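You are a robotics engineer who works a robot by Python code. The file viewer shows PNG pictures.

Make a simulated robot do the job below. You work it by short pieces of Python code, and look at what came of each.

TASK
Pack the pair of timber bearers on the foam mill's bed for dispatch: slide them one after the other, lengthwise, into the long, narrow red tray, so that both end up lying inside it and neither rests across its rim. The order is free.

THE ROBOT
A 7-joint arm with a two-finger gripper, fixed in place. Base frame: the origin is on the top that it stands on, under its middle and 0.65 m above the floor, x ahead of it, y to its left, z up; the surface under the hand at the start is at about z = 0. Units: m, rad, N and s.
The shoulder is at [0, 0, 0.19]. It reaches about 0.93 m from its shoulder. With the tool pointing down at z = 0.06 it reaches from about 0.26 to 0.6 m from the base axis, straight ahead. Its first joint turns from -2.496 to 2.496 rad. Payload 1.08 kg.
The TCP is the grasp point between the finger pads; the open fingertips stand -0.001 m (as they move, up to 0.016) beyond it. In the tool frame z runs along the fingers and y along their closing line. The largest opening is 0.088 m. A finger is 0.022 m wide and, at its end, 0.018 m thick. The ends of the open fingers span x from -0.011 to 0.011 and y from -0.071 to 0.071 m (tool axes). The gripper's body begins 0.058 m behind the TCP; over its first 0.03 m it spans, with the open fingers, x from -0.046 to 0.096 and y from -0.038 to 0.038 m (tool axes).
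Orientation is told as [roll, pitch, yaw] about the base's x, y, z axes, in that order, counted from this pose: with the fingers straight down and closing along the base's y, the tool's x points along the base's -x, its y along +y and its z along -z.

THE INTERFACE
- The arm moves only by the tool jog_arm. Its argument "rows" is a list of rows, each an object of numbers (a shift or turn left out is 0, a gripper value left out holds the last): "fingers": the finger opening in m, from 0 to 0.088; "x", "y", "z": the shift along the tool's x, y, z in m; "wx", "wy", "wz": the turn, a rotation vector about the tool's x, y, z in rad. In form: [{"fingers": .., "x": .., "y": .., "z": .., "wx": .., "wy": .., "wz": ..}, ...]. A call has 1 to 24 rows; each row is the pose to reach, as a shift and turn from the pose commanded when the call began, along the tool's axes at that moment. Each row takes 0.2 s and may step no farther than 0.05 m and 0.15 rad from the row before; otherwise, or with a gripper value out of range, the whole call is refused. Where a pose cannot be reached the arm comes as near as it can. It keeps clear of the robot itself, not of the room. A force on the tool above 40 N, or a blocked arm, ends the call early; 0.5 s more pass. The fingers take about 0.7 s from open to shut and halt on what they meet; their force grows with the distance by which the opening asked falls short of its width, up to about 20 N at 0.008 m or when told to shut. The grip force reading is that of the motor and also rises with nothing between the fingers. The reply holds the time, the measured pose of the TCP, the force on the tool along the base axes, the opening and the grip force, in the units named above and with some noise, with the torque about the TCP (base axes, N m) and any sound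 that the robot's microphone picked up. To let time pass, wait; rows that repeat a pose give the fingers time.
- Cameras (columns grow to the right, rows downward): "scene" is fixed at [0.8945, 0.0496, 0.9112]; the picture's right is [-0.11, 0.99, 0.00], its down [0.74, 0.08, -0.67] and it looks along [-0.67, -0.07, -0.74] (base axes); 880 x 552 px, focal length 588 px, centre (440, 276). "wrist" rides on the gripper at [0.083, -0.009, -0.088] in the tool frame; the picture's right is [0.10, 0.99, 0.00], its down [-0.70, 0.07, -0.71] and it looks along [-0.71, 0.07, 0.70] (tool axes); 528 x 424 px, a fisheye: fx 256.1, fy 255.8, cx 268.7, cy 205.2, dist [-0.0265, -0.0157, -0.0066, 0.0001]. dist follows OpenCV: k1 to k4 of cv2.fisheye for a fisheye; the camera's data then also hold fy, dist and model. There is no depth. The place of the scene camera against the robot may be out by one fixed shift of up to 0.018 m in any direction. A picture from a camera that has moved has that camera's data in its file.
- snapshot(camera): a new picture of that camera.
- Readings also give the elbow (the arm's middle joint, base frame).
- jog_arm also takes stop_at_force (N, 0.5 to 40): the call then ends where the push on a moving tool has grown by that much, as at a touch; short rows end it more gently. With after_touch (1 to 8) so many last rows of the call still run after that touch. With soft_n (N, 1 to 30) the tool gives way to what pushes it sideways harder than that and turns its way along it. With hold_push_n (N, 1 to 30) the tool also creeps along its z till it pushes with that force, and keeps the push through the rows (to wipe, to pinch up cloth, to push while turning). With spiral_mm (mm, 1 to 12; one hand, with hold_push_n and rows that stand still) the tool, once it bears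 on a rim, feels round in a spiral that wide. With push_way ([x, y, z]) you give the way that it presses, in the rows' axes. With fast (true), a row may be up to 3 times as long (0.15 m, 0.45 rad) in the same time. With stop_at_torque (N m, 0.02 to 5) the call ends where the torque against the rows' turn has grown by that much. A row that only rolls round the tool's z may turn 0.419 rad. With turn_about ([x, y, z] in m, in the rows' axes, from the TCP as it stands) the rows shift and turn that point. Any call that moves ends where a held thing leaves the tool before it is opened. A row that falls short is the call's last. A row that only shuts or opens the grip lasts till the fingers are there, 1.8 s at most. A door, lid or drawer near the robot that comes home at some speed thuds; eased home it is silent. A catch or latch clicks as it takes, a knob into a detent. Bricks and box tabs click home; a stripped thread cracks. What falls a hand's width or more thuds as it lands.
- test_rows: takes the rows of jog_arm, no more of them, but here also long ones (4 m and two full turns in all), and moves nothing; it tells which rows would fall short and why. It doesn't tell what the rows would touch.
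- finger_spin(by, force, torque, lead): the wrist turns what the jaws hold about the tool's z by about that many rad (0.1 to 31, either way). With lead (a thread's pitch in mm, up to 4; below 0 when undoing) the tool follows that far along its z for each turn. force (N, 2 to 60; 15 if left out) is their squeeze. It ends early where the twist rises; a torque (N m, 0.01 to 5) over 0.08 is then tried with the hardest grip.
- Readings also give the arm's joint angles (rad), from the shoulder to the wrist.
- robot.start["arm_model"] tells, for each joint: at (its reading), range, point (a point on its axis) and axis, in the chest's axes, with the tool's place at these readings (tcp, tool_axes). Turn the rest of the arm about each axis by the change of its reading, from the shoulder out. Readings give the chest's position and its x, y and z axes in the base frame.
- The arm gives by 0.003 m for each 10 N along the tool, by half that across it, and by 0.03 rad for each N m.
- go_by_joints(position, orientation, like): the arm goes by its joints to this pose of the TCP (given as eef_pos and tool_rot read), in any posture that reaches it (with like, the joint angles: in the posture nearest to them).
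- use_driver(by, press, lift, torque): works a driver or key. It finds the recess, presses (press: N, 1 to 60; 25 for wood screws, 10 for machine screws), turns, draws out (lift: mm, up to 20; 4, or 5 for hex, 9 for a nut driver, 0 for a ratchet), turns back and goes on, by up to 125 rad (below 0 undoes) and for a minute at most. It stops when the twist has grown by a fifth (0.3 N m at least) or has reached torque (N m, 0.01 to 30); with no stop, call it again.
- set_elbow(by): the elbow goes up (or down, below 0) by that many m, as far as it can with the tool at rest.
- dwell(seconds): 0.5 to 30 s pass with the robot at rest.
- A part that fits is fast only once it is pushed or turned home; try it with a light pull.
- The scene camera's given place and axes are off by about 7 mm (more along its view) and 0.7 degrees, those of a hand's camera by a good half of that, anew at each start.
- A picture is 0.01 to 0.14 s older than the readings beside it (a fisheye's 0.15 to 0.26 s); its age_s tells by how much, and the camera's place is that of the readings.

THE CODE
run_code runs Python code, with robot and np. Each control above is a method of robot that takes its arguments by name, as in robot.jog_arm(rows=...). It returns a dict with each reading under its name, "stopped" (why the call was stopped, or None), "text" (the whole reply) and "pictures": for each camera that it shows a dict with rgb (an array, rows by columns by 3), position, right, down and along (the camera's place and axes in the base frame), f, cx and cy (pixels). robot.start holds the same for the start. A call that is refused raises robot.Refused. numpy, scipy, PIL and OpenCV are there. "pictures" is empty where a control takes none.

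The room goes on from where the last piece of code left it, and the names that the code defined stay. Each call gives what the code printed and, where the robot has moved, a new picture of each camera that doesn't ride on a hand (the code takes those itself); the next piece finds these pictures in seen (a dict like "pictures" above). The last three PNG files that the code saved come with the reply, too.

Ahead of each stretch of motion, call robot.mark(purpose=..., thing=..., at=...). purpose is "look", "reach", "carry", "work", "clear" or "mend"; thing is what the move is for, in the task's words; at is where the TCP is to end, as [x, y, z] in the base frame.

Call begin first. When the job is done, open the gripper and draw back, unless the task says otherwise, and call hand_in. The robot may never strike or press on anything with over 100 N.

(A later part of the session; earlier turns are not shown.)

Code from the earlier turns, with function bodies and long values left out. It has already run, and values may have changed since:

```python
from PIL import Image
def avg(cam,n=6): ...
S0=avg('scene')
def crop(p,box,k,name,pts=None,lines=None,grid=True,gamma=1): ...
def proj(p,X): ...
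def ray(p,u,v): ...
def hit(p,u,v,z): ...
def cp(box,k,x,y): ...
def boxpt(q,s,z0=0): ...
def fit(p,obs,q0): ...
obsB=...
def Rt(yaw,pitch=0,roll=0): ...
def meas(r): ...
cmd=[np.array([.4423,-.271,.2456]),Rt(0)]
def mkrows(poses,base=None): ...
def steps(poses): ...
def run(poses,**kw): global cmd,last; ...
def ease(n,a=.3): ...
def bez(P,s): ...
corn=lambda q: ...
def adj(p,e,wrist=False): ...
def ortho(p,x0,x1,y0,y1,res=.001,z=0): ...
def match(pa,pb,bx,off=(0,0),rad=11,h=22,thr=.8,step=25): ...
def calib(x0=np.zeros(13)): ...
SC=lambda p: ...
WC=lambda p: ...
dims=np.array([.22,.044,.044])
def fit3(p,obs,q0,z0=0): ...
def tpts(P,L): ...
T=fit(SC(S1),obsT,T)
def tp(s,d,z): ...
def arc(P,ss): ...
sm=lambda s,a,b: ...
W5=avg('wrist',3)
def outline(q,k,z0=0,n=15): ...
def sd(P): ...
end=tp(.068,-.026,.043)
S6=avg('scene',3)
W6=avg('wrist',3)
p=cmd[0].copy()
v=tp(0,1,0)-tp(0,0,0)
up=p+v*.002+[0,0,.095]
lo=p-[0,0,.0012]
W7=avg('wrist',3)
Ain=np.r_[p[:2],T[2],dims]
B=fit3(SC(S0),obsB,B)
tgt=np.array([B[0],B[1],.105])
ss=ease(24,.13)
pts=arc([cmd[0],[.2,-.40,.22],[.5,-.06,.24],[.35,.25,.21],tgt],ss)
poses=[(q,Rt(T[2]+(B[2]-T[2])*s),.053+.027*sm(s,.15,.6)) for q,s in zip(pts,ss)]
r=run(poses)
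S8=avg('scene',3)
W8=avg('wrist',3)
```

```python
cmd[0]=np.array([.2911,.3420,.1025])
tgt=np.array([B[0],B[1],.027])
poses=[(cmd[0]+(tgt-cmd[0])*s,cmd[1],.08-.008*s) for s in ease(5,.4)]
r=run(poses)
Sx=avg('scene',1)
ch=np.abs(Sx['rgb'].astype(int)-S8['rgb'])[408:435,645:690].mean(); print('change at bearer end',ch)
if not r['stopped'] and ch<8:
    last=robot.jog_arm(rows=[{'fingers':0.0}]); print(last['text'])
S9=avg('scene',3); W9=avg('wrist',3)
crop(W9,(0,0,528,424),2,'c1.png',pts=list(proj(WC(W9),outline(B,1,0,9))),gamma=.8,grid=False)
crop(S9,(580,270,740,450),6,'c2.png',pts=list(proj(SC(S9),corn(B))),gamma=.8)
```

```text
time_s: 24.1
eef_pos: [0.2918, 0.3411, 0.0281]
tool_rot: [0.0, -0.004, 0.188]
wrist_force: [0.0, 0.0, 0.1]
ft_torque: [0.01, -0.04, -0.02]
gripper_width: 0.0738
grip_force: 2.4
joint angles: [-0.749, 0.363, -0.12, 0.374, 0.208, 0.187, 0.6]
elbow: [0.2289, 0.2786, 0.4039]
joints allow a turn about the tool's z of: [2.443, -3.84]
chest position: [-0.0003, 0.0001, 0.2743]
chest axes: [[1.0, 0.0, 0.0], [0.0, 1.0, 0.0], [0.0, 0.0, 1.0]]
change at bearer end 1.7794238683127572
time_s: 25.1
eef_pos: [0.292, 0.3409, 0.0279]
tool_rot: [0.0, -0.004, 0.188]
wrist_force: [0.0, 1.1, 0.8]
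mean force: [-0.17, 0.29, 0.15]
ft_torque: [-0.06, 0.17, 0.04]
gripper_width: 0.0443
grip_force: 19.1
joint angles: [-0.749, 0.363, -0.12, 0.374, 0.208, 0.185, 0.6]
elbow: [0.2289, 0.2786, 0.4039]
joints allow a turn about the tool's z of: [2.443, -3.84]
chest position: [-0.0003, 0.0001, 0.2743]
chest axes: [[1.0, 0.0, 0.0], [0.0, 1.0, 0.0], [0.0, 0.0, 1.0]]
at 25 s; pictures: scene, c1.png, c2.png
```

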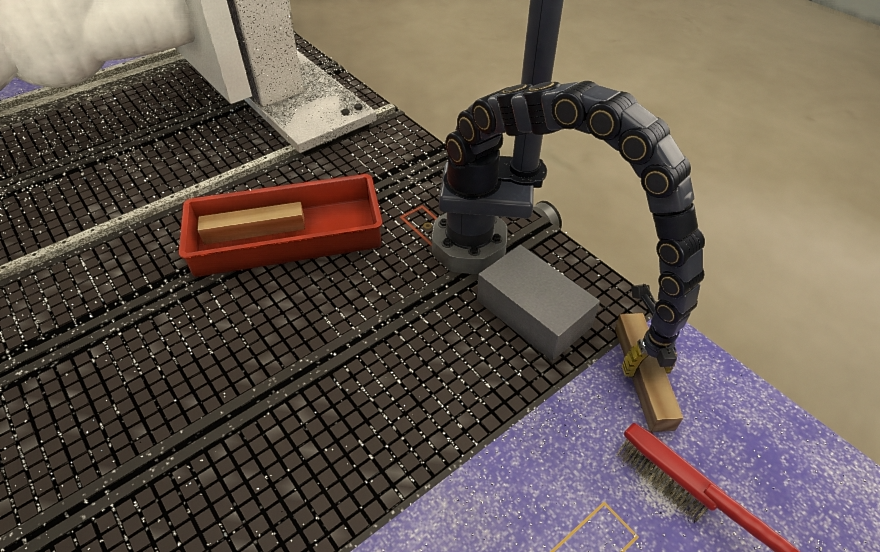

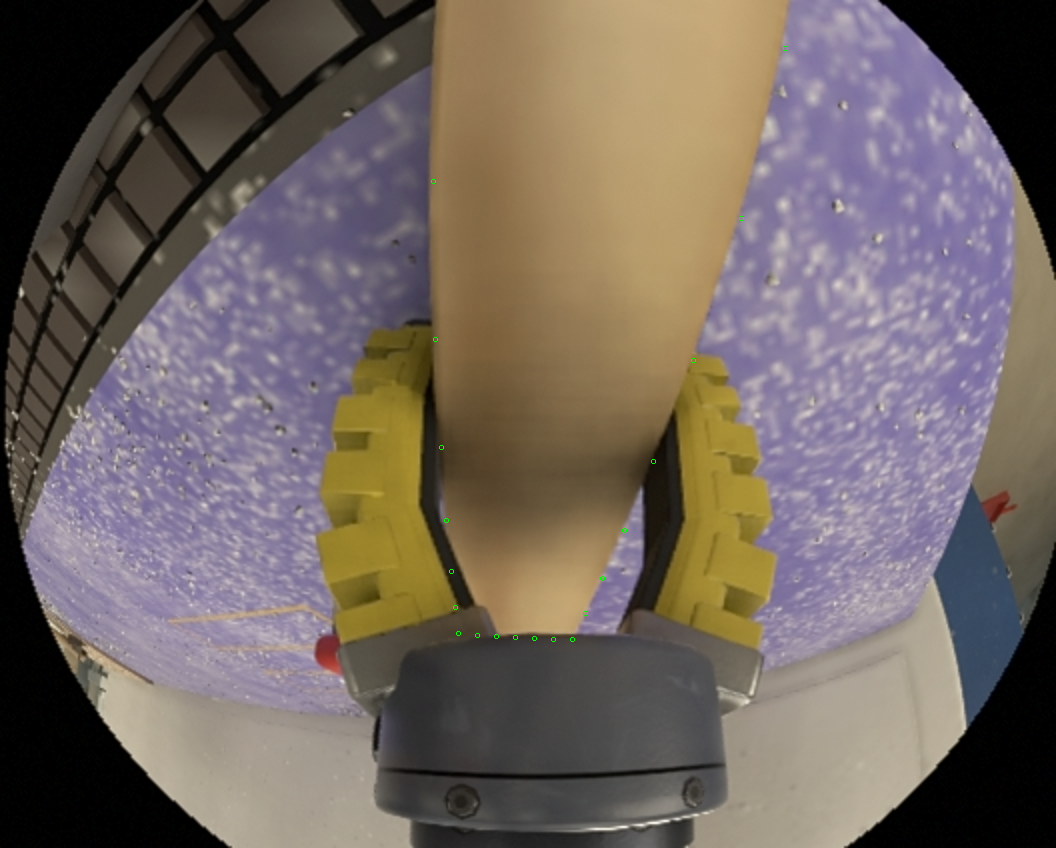

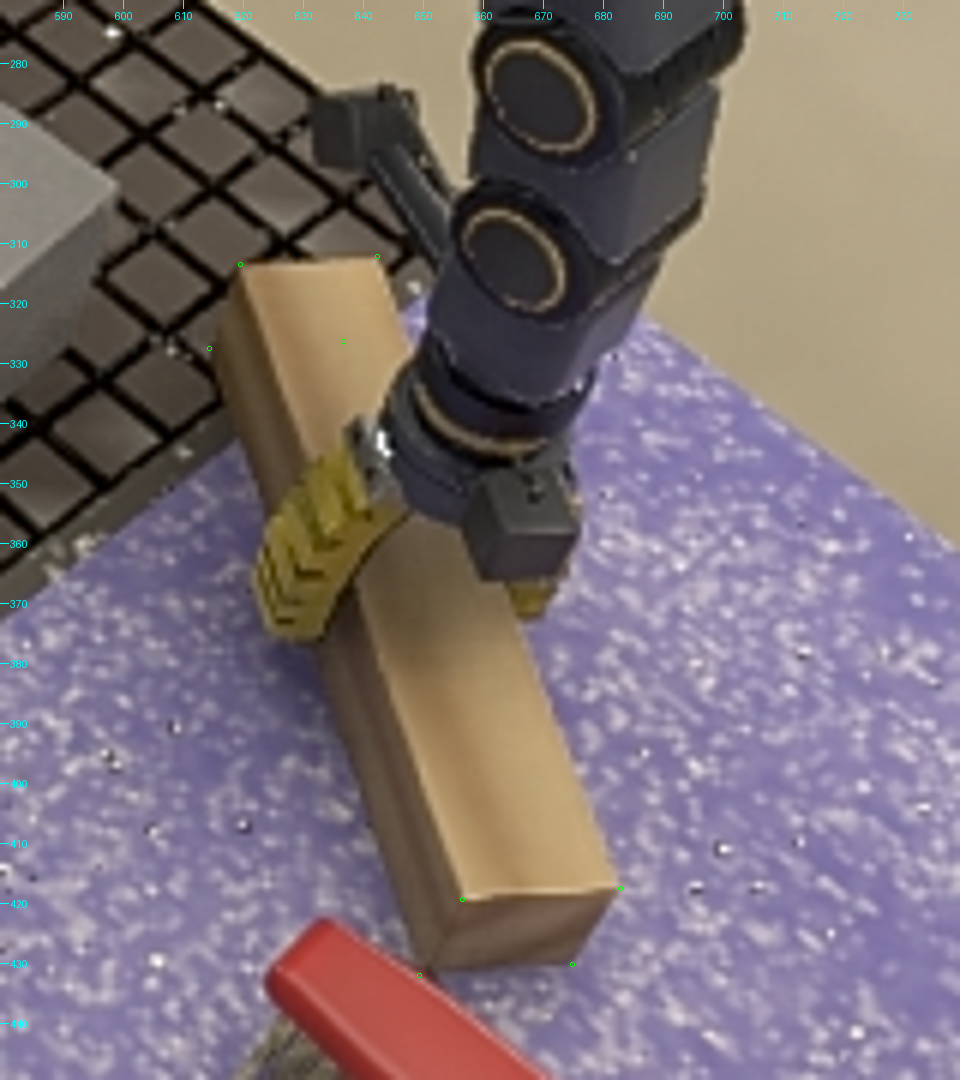

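```python
cmd[0]=np.array([.2917,.341,.0272])
hov=tp(-.015,.027,.135); ss=ease(24,.14)
pts=arc([cmd[0],cmd[0]+[0,0,.17],[.29,.33,.21],[.53,.02,.2],[.32,-.36,.19],hov],ss)
poses=[(q,Rt(B[2]+(T[2]-B[2])*sm(s,.08,1))) for q,s in zip(pts,ss)]
print(steps(poses),min(np.hypot(*q[:2]) for q in pts)); print(np.round(pts,3)[:10])
t=robot.test_rows(rows=mkrows(poses))['text']; print(t)
if steps(poses)[0]<.05 and t.startswith('every'):
    robot.mark(purpose='carry',thing='second timber bearer',at=tp(-.067,.027,.033).tolist())
    r=run(poses); P10=meas(r); print(sd(P10[0]))
    S10=avg('scene',3); W10=avg('wrist',3)
    crop(W10,(0,0,528,424),3,'c1.png',pts=list(proj(WC(W10),outline(T,1)+outline(Ain,1,.006,5))),gamma=.8,grid=False)
    crop(S10,(160,110,400,290),6,'c2.png',pts=list(proj(SC(S10),corn(np.r_[P10[0][:2],T[2],dims])+np.array([0,0,P10[0][2]-.027])))+list(proj(SC(S10),corn(T))),gamma=.7)
```

```text
(np.float64(0.04903666270902252), 0.11170471363367399) 0.357208884957251
[[0.292 0.341 0.035]
 [0.292 0.341 0.057]
 [0.293 0.338 0.093]
 [0.301 0.323 0.138]
 [0.317 0.287 0.167]
 [0.334 0.243 0.181]
 [0.347 0.197 0.188]
 [0.356 0.149 0.192]
 [0.362 0.1   0.194]
 [0.364 0.051 0.194]]
every row is in reach
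time_s: 30.4
eef_pos: [0.0314, -0.3825, 0.1362]
tool_rot: [0.002, -0.003, -1.225]
wrist_force: [0.0, 0.0, -2.6]
ft_torque: [0.0, -0.03, 0.01]
gripper_width: 0.0443
grip_force: 19.9
joint angles: [1.381, 0.211, 0.178, 0.478, -0.503, 0.208, 0.045]
elbow: [-0.0056, -0.2927, 0.5026]
joints allow a turn about the tool's z of: [3.84, -3.316]
chest position: [-0.0003, 0.0001, 0.2743]
chest axes: [[1.0, 0.0, 0.0], [0.0, 1.0, 0.0], [0.0, 0.0, 1.0]]
[-0.0159  0.0266]
at 30 s; pictures: scene, c1.png, c2.png
```

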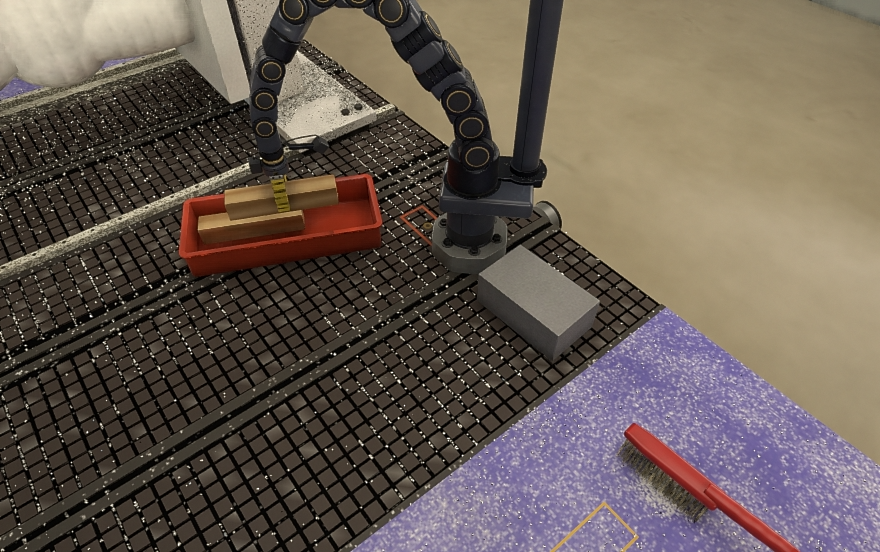

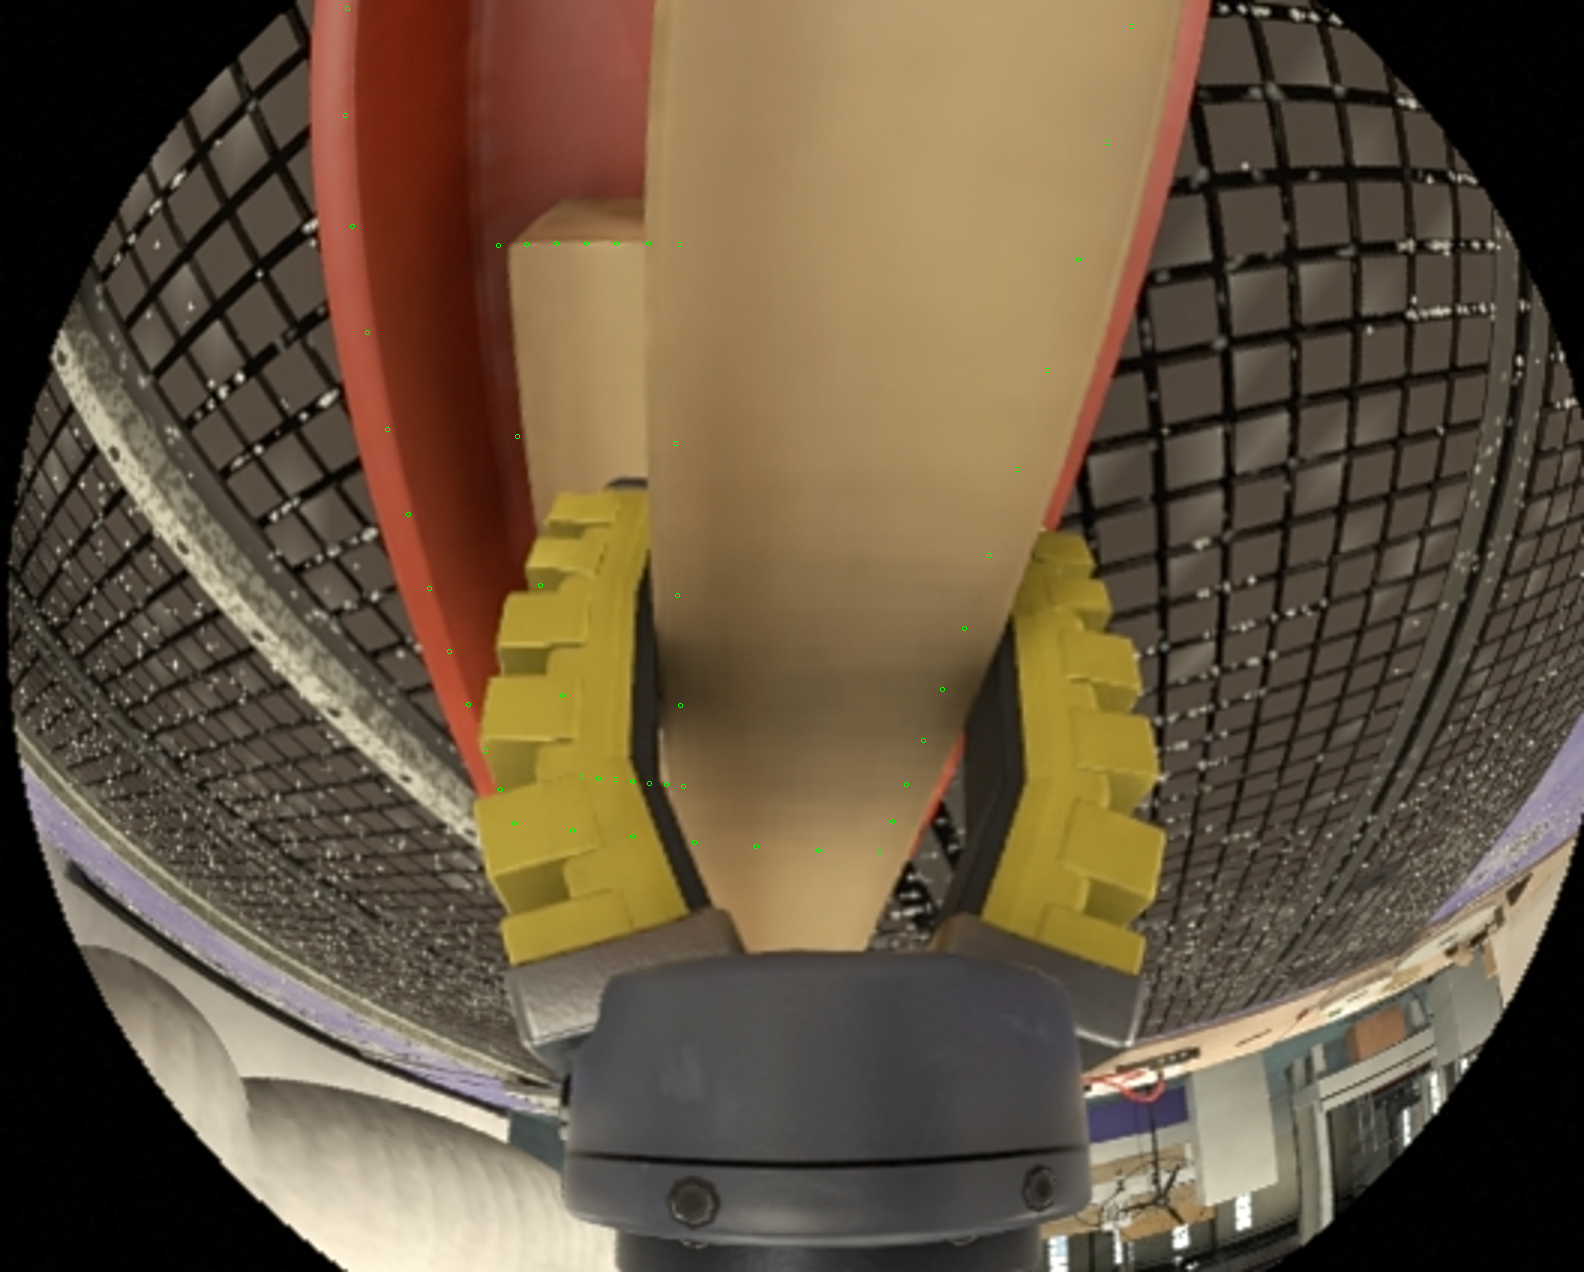

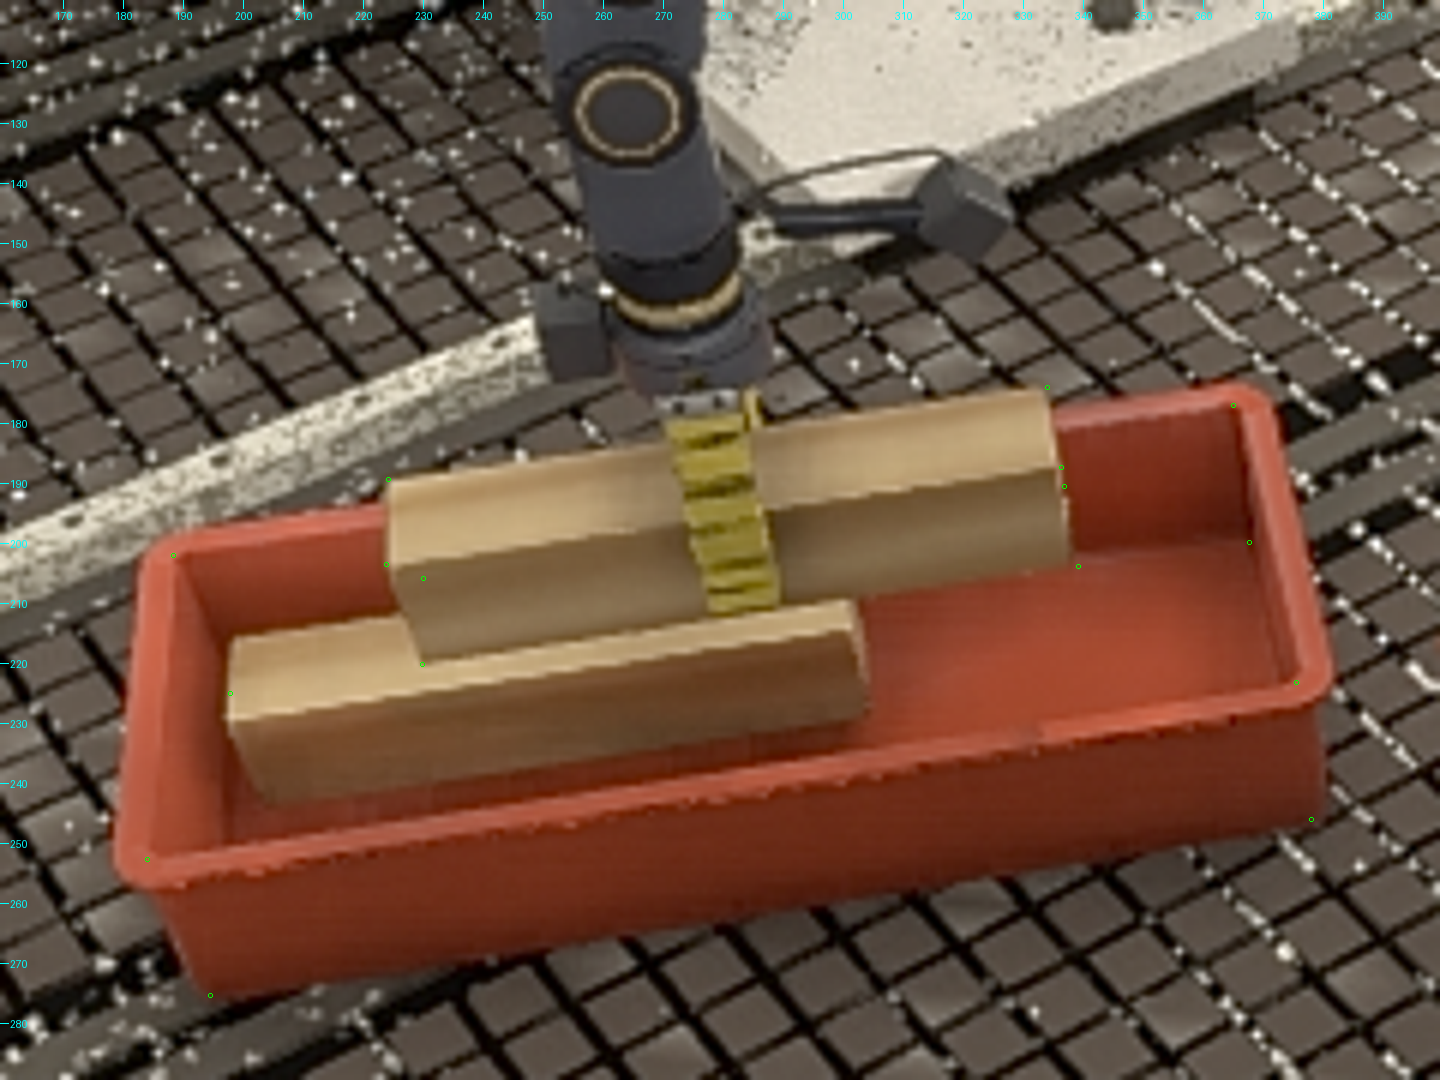

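```python
end=tp(-.067,.029,.041)
pts=arc([cmd[0],tp(-.062,.029,.1),tp(-.069,.029,.09),end],ease(9,.35))
print([(sd(q)[0],q[2].round(3)) for q in pts])
r=run([(q,Rt(T[2])) for q in pts]); print(sd(r['eef_pos']))
if not r['stopped'] and abs(r['wrist_force'][2]+2.2)<1.5:
    r=run([(end-[0,0,.002*i],Rt(T[2])) for i in range(1,8)],stop_at_force=2.5)
print(sd(r['eef_pos']))
S11=avg('scene',3); W11=avg('wrist',3)
crop(W11,(0,0,528,424),2,'c1.png',gamma=.8,grid=False)
crop(S11,(160,110,400,290),6,'c2.png',pts=list(proj(SC(S11),corn(T))),gamma=.7)
```

```text
[(np.float64(-0.0175), np.float64(0.133)), (np.float64(-0.025), np.float64(0.127)), (np.float64(-0.0372), np.float64(0.118)), (np.float64(-0.0514), np.float64(0.104)), (np.float64(-0.062), np.float64(0.088)), (np.float64(-0.0666), np.float64(0.069)), (np.float64(-0.0673), np.float64(0.053)), (np.float64(-0.0671), np.float64(0.044)), (np.float64(-0.067), np.float64(0.041))]
time_s: 32.4
eef_pos: [0.0174, -0.3343, 0.0424]
tool_rot: [0.002, 0.004, -1.234]
wrist_force: [0.3, -0.5, -1.3]
ft_torque: [0.01, 0.0, -0.02]
gripper_width: 0.0443
grip_force: 19.9
joint angles: [1.503, 0.279, 0.054, 0.543, -0.489, 0.051, 0.136]
elbow: [0.0032, -0.3133, 0.4374]
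joints allow a turn about the tool's z of: [4.363, -3.665]
chest position: [-0.0003, 0.0001, 0.2743]
chest axes: [[1.0, 0.0, 0.0], [0.0, 1.0, 0.0], [0.0, 0.0, 1.0]]
[-0.066   0.0296]
time_s: 34.1
eef_pos: [0.0161, -0.3345, 0.0338]
tool_rot: [0.001, 0.001, -1.232]
wrist_force: [0.8, 0.2, -1.5]
ft_torque: [-0.02, 0.01, -0.04]
gripper_width: 0.044
grip_force: 19.6
joint angles: [1.504, 0.286, 0.045, 0.543, -0.483, 0.042, 0.14]
elbow: [0.0108, -0.3169, 0.4296]
joints allow a turn about the tool's z of: [4.363, -3.665]
chest position: [-0.0003, 0.0001, 0.2743]
chest axes: [[1.0, 0.0, 0.0], [0.0, 1.0, 0.0], [0.0, 0.0, 1.0]]
stopped in row 6: the force on the tool changed by as much as was asked; the commanded pose now lies on the row's line, as far along as the tool got
[-0.0663  0.0283]
at 34 s; pictures: scene, c1.png, c2.png
```

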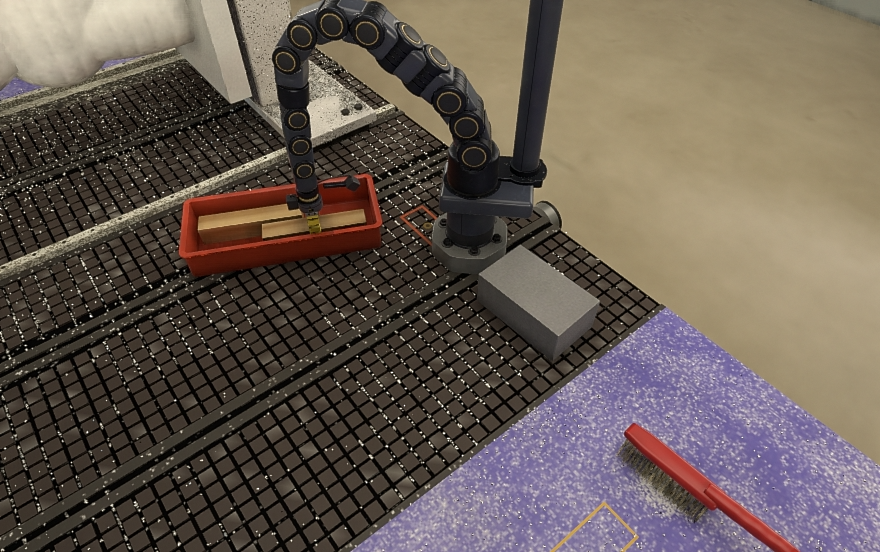

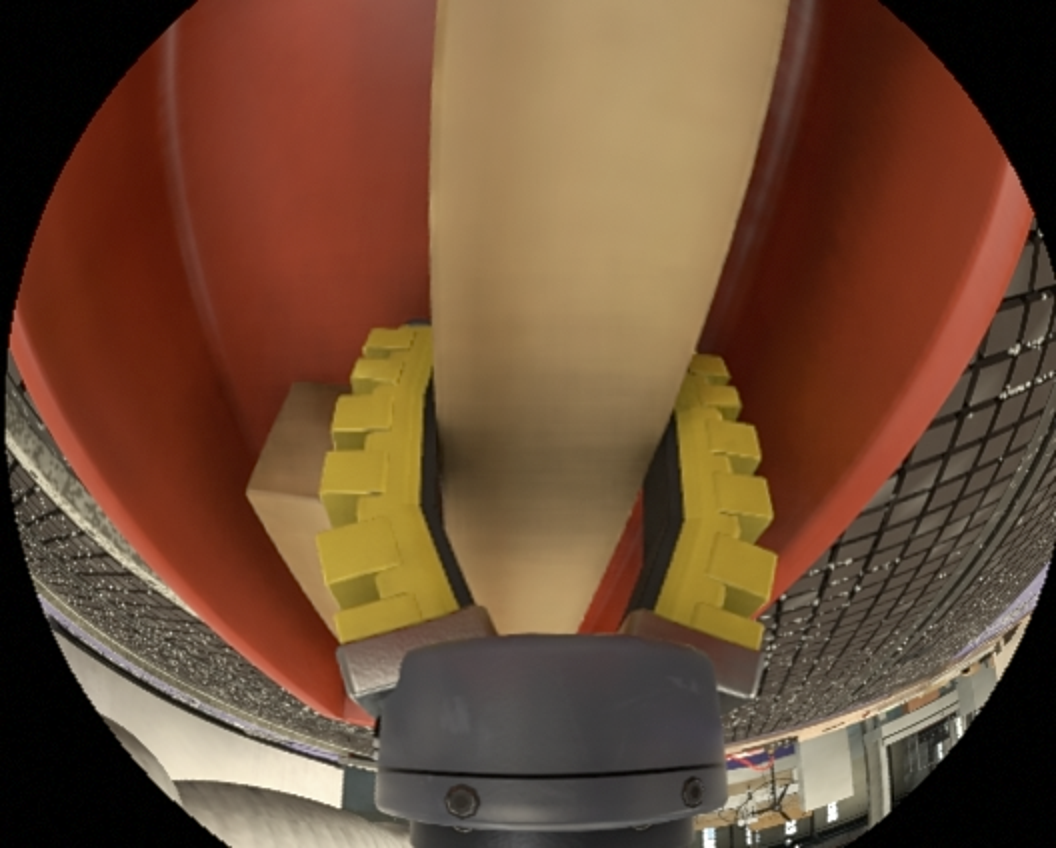

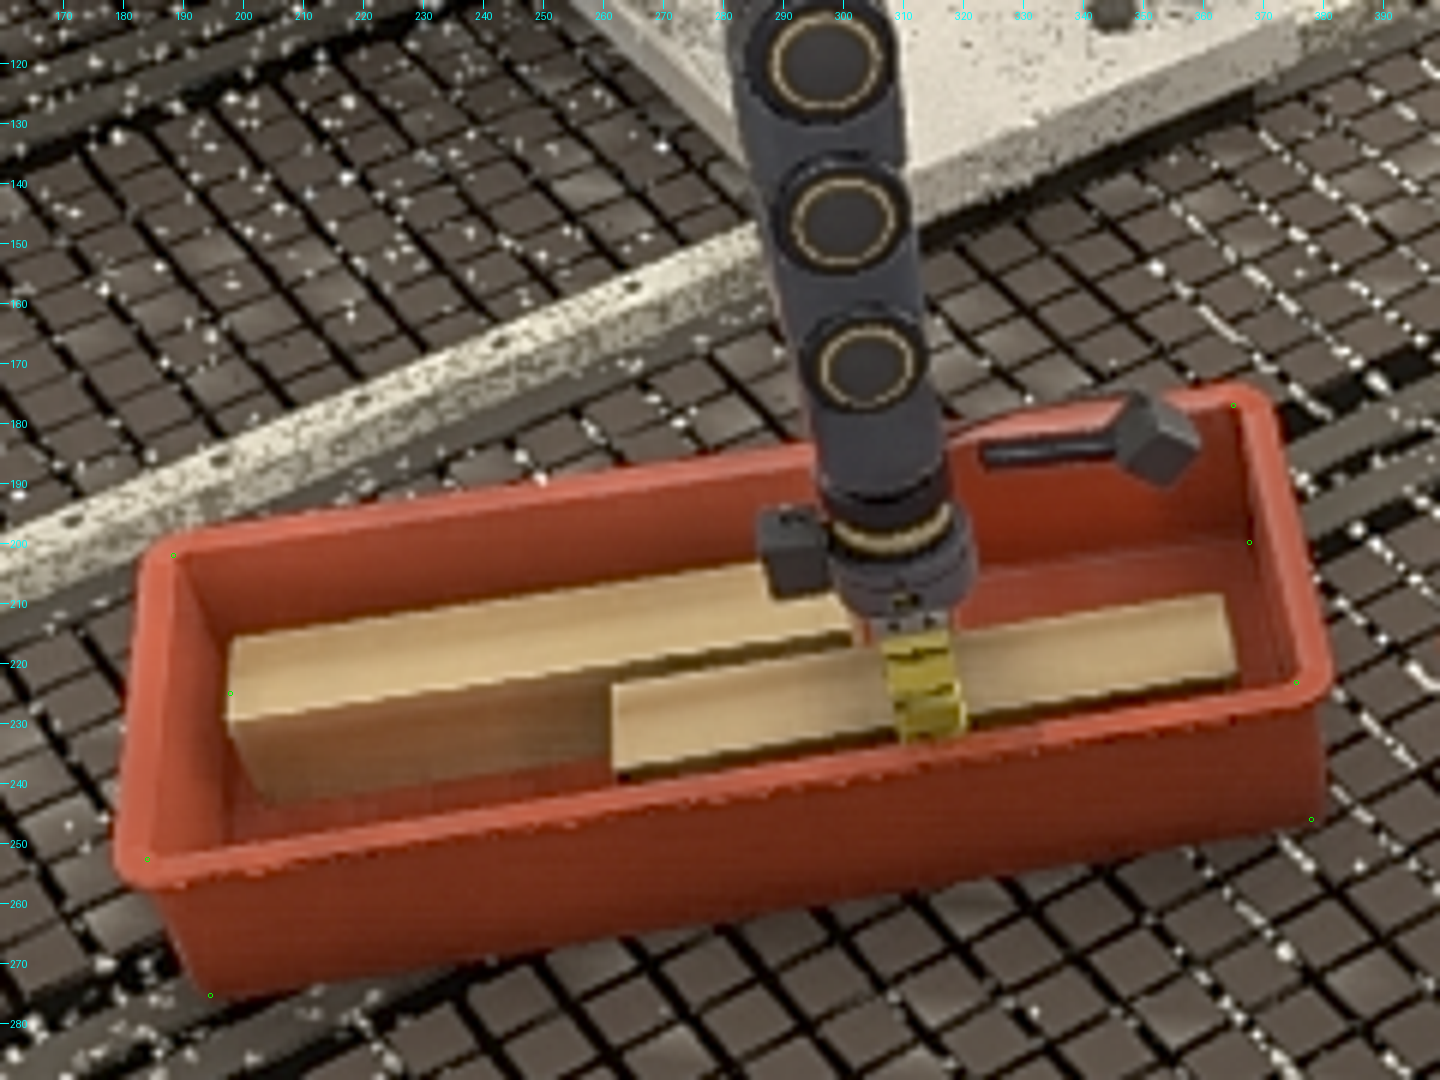

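```python
cmd[1]=Rt(T[2]); p=cmd[0].copy(); lo=p-[0,0,.0007]
rise=[lo-v*.0015*min(1,5*s)+np.array([0,0,.187])*s for s in ease(8,.35)]
robot.mark(purpose='clear',thing='second timber bearer',at=rise[-1].tolist())
poses=[(lo,cmd[1],.053)]*3+[(q,cmd[1],.053 if q[2]<.12 else .088) for q in rise]
r=run(poses)
S12=avg('scene',3); W12=avg('wrist',3)
Bin=np.r_[p[:2],T[2],dims]
crop(W12,(0,0,528,424),2,'c1.png',gamma=.8,grid=False)
crop(S12,(160,110,400,290),6,'c2.png',pts=list(proj(SC(S12),[boxpt(q,(i,j,1),z) for q,z in((Ain,.005),(Bin,.005),(T,0)) for i in(-1,1) for j in(-1,1)])),gamma=.7)
Image.fromarray(np.clip(np.abs(S12['rgb'].astype(int)-S0['rgb'])*3,0,255).astype(np.uint8)).save('c3.png')
```

```text
time_s: 36.9
eef_pos: [0.0164, -0.3337, 0.2211]
tool_rot: [0.001, -0.001, -1.232]
wrist_force: [0.1, 0.6, -0.3]
ft_torque: [0.01, 0.01, -0.04]
gripper_width: 0.0881
grip_force: 0.0
joint angles: [1.438, 0.099, 0.182, 0.518, -0.485, 0.271, 0.031]
elbow: [-0.0287, -0.2172, 0.5722]
joints allow a turn about the tool's z of: [4.014, -3.316]
chest position: [-0.0003, 0.0001, 0.2743]
chest axes: [[1.0, 0.0, 0.0], [0.0, 1.0, 0.0], [0.0, 0.0, 1.0]]
at 37 s; pictures: scene, c1.png, c2.png, c3.png
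```

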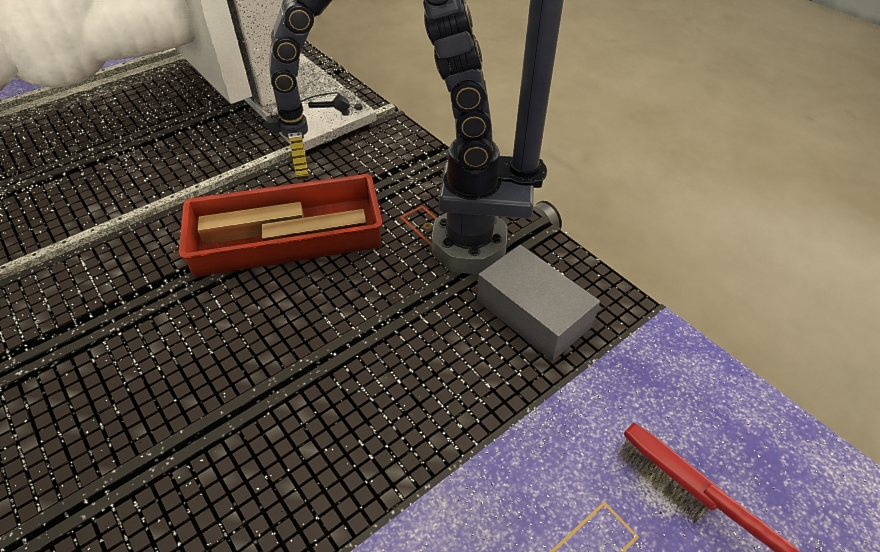

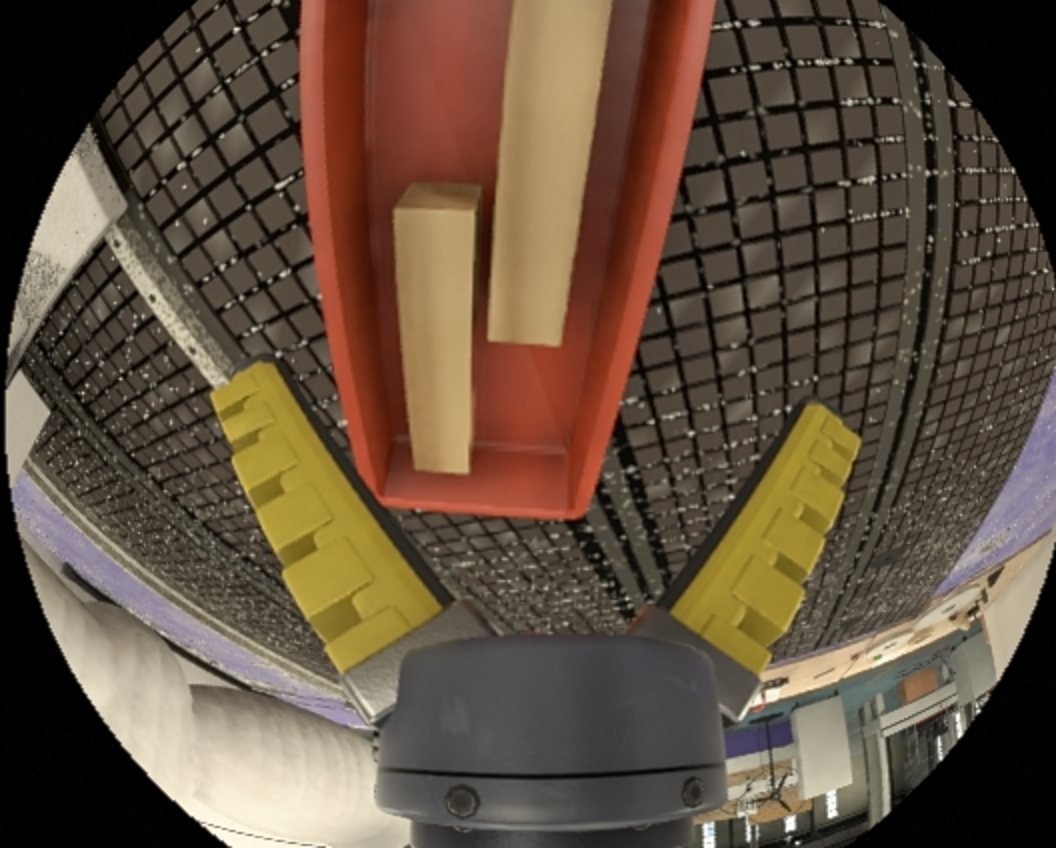

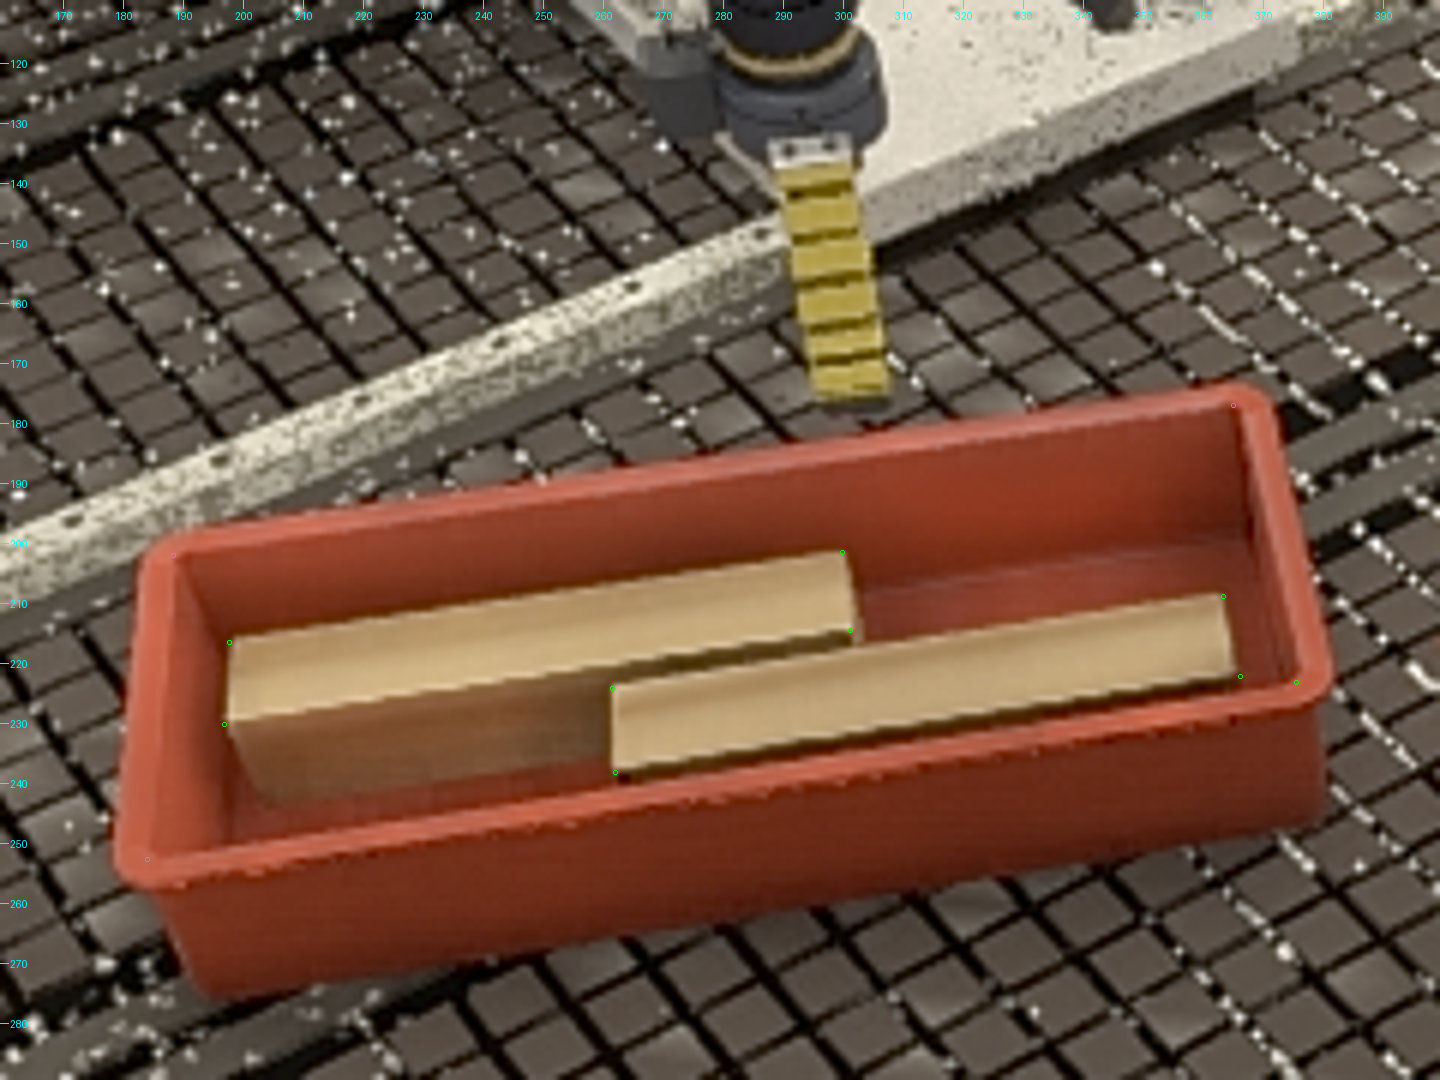

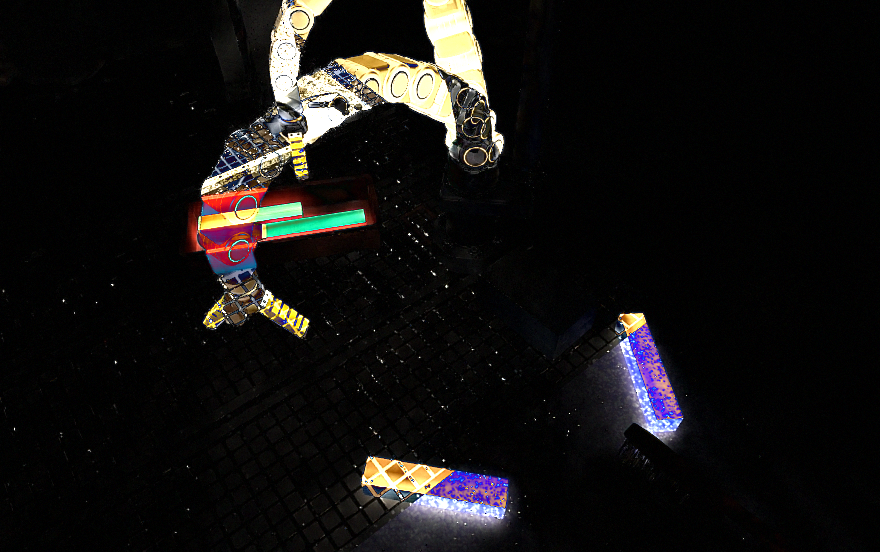

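Request:
hand_in()

```text
Handed in.
```

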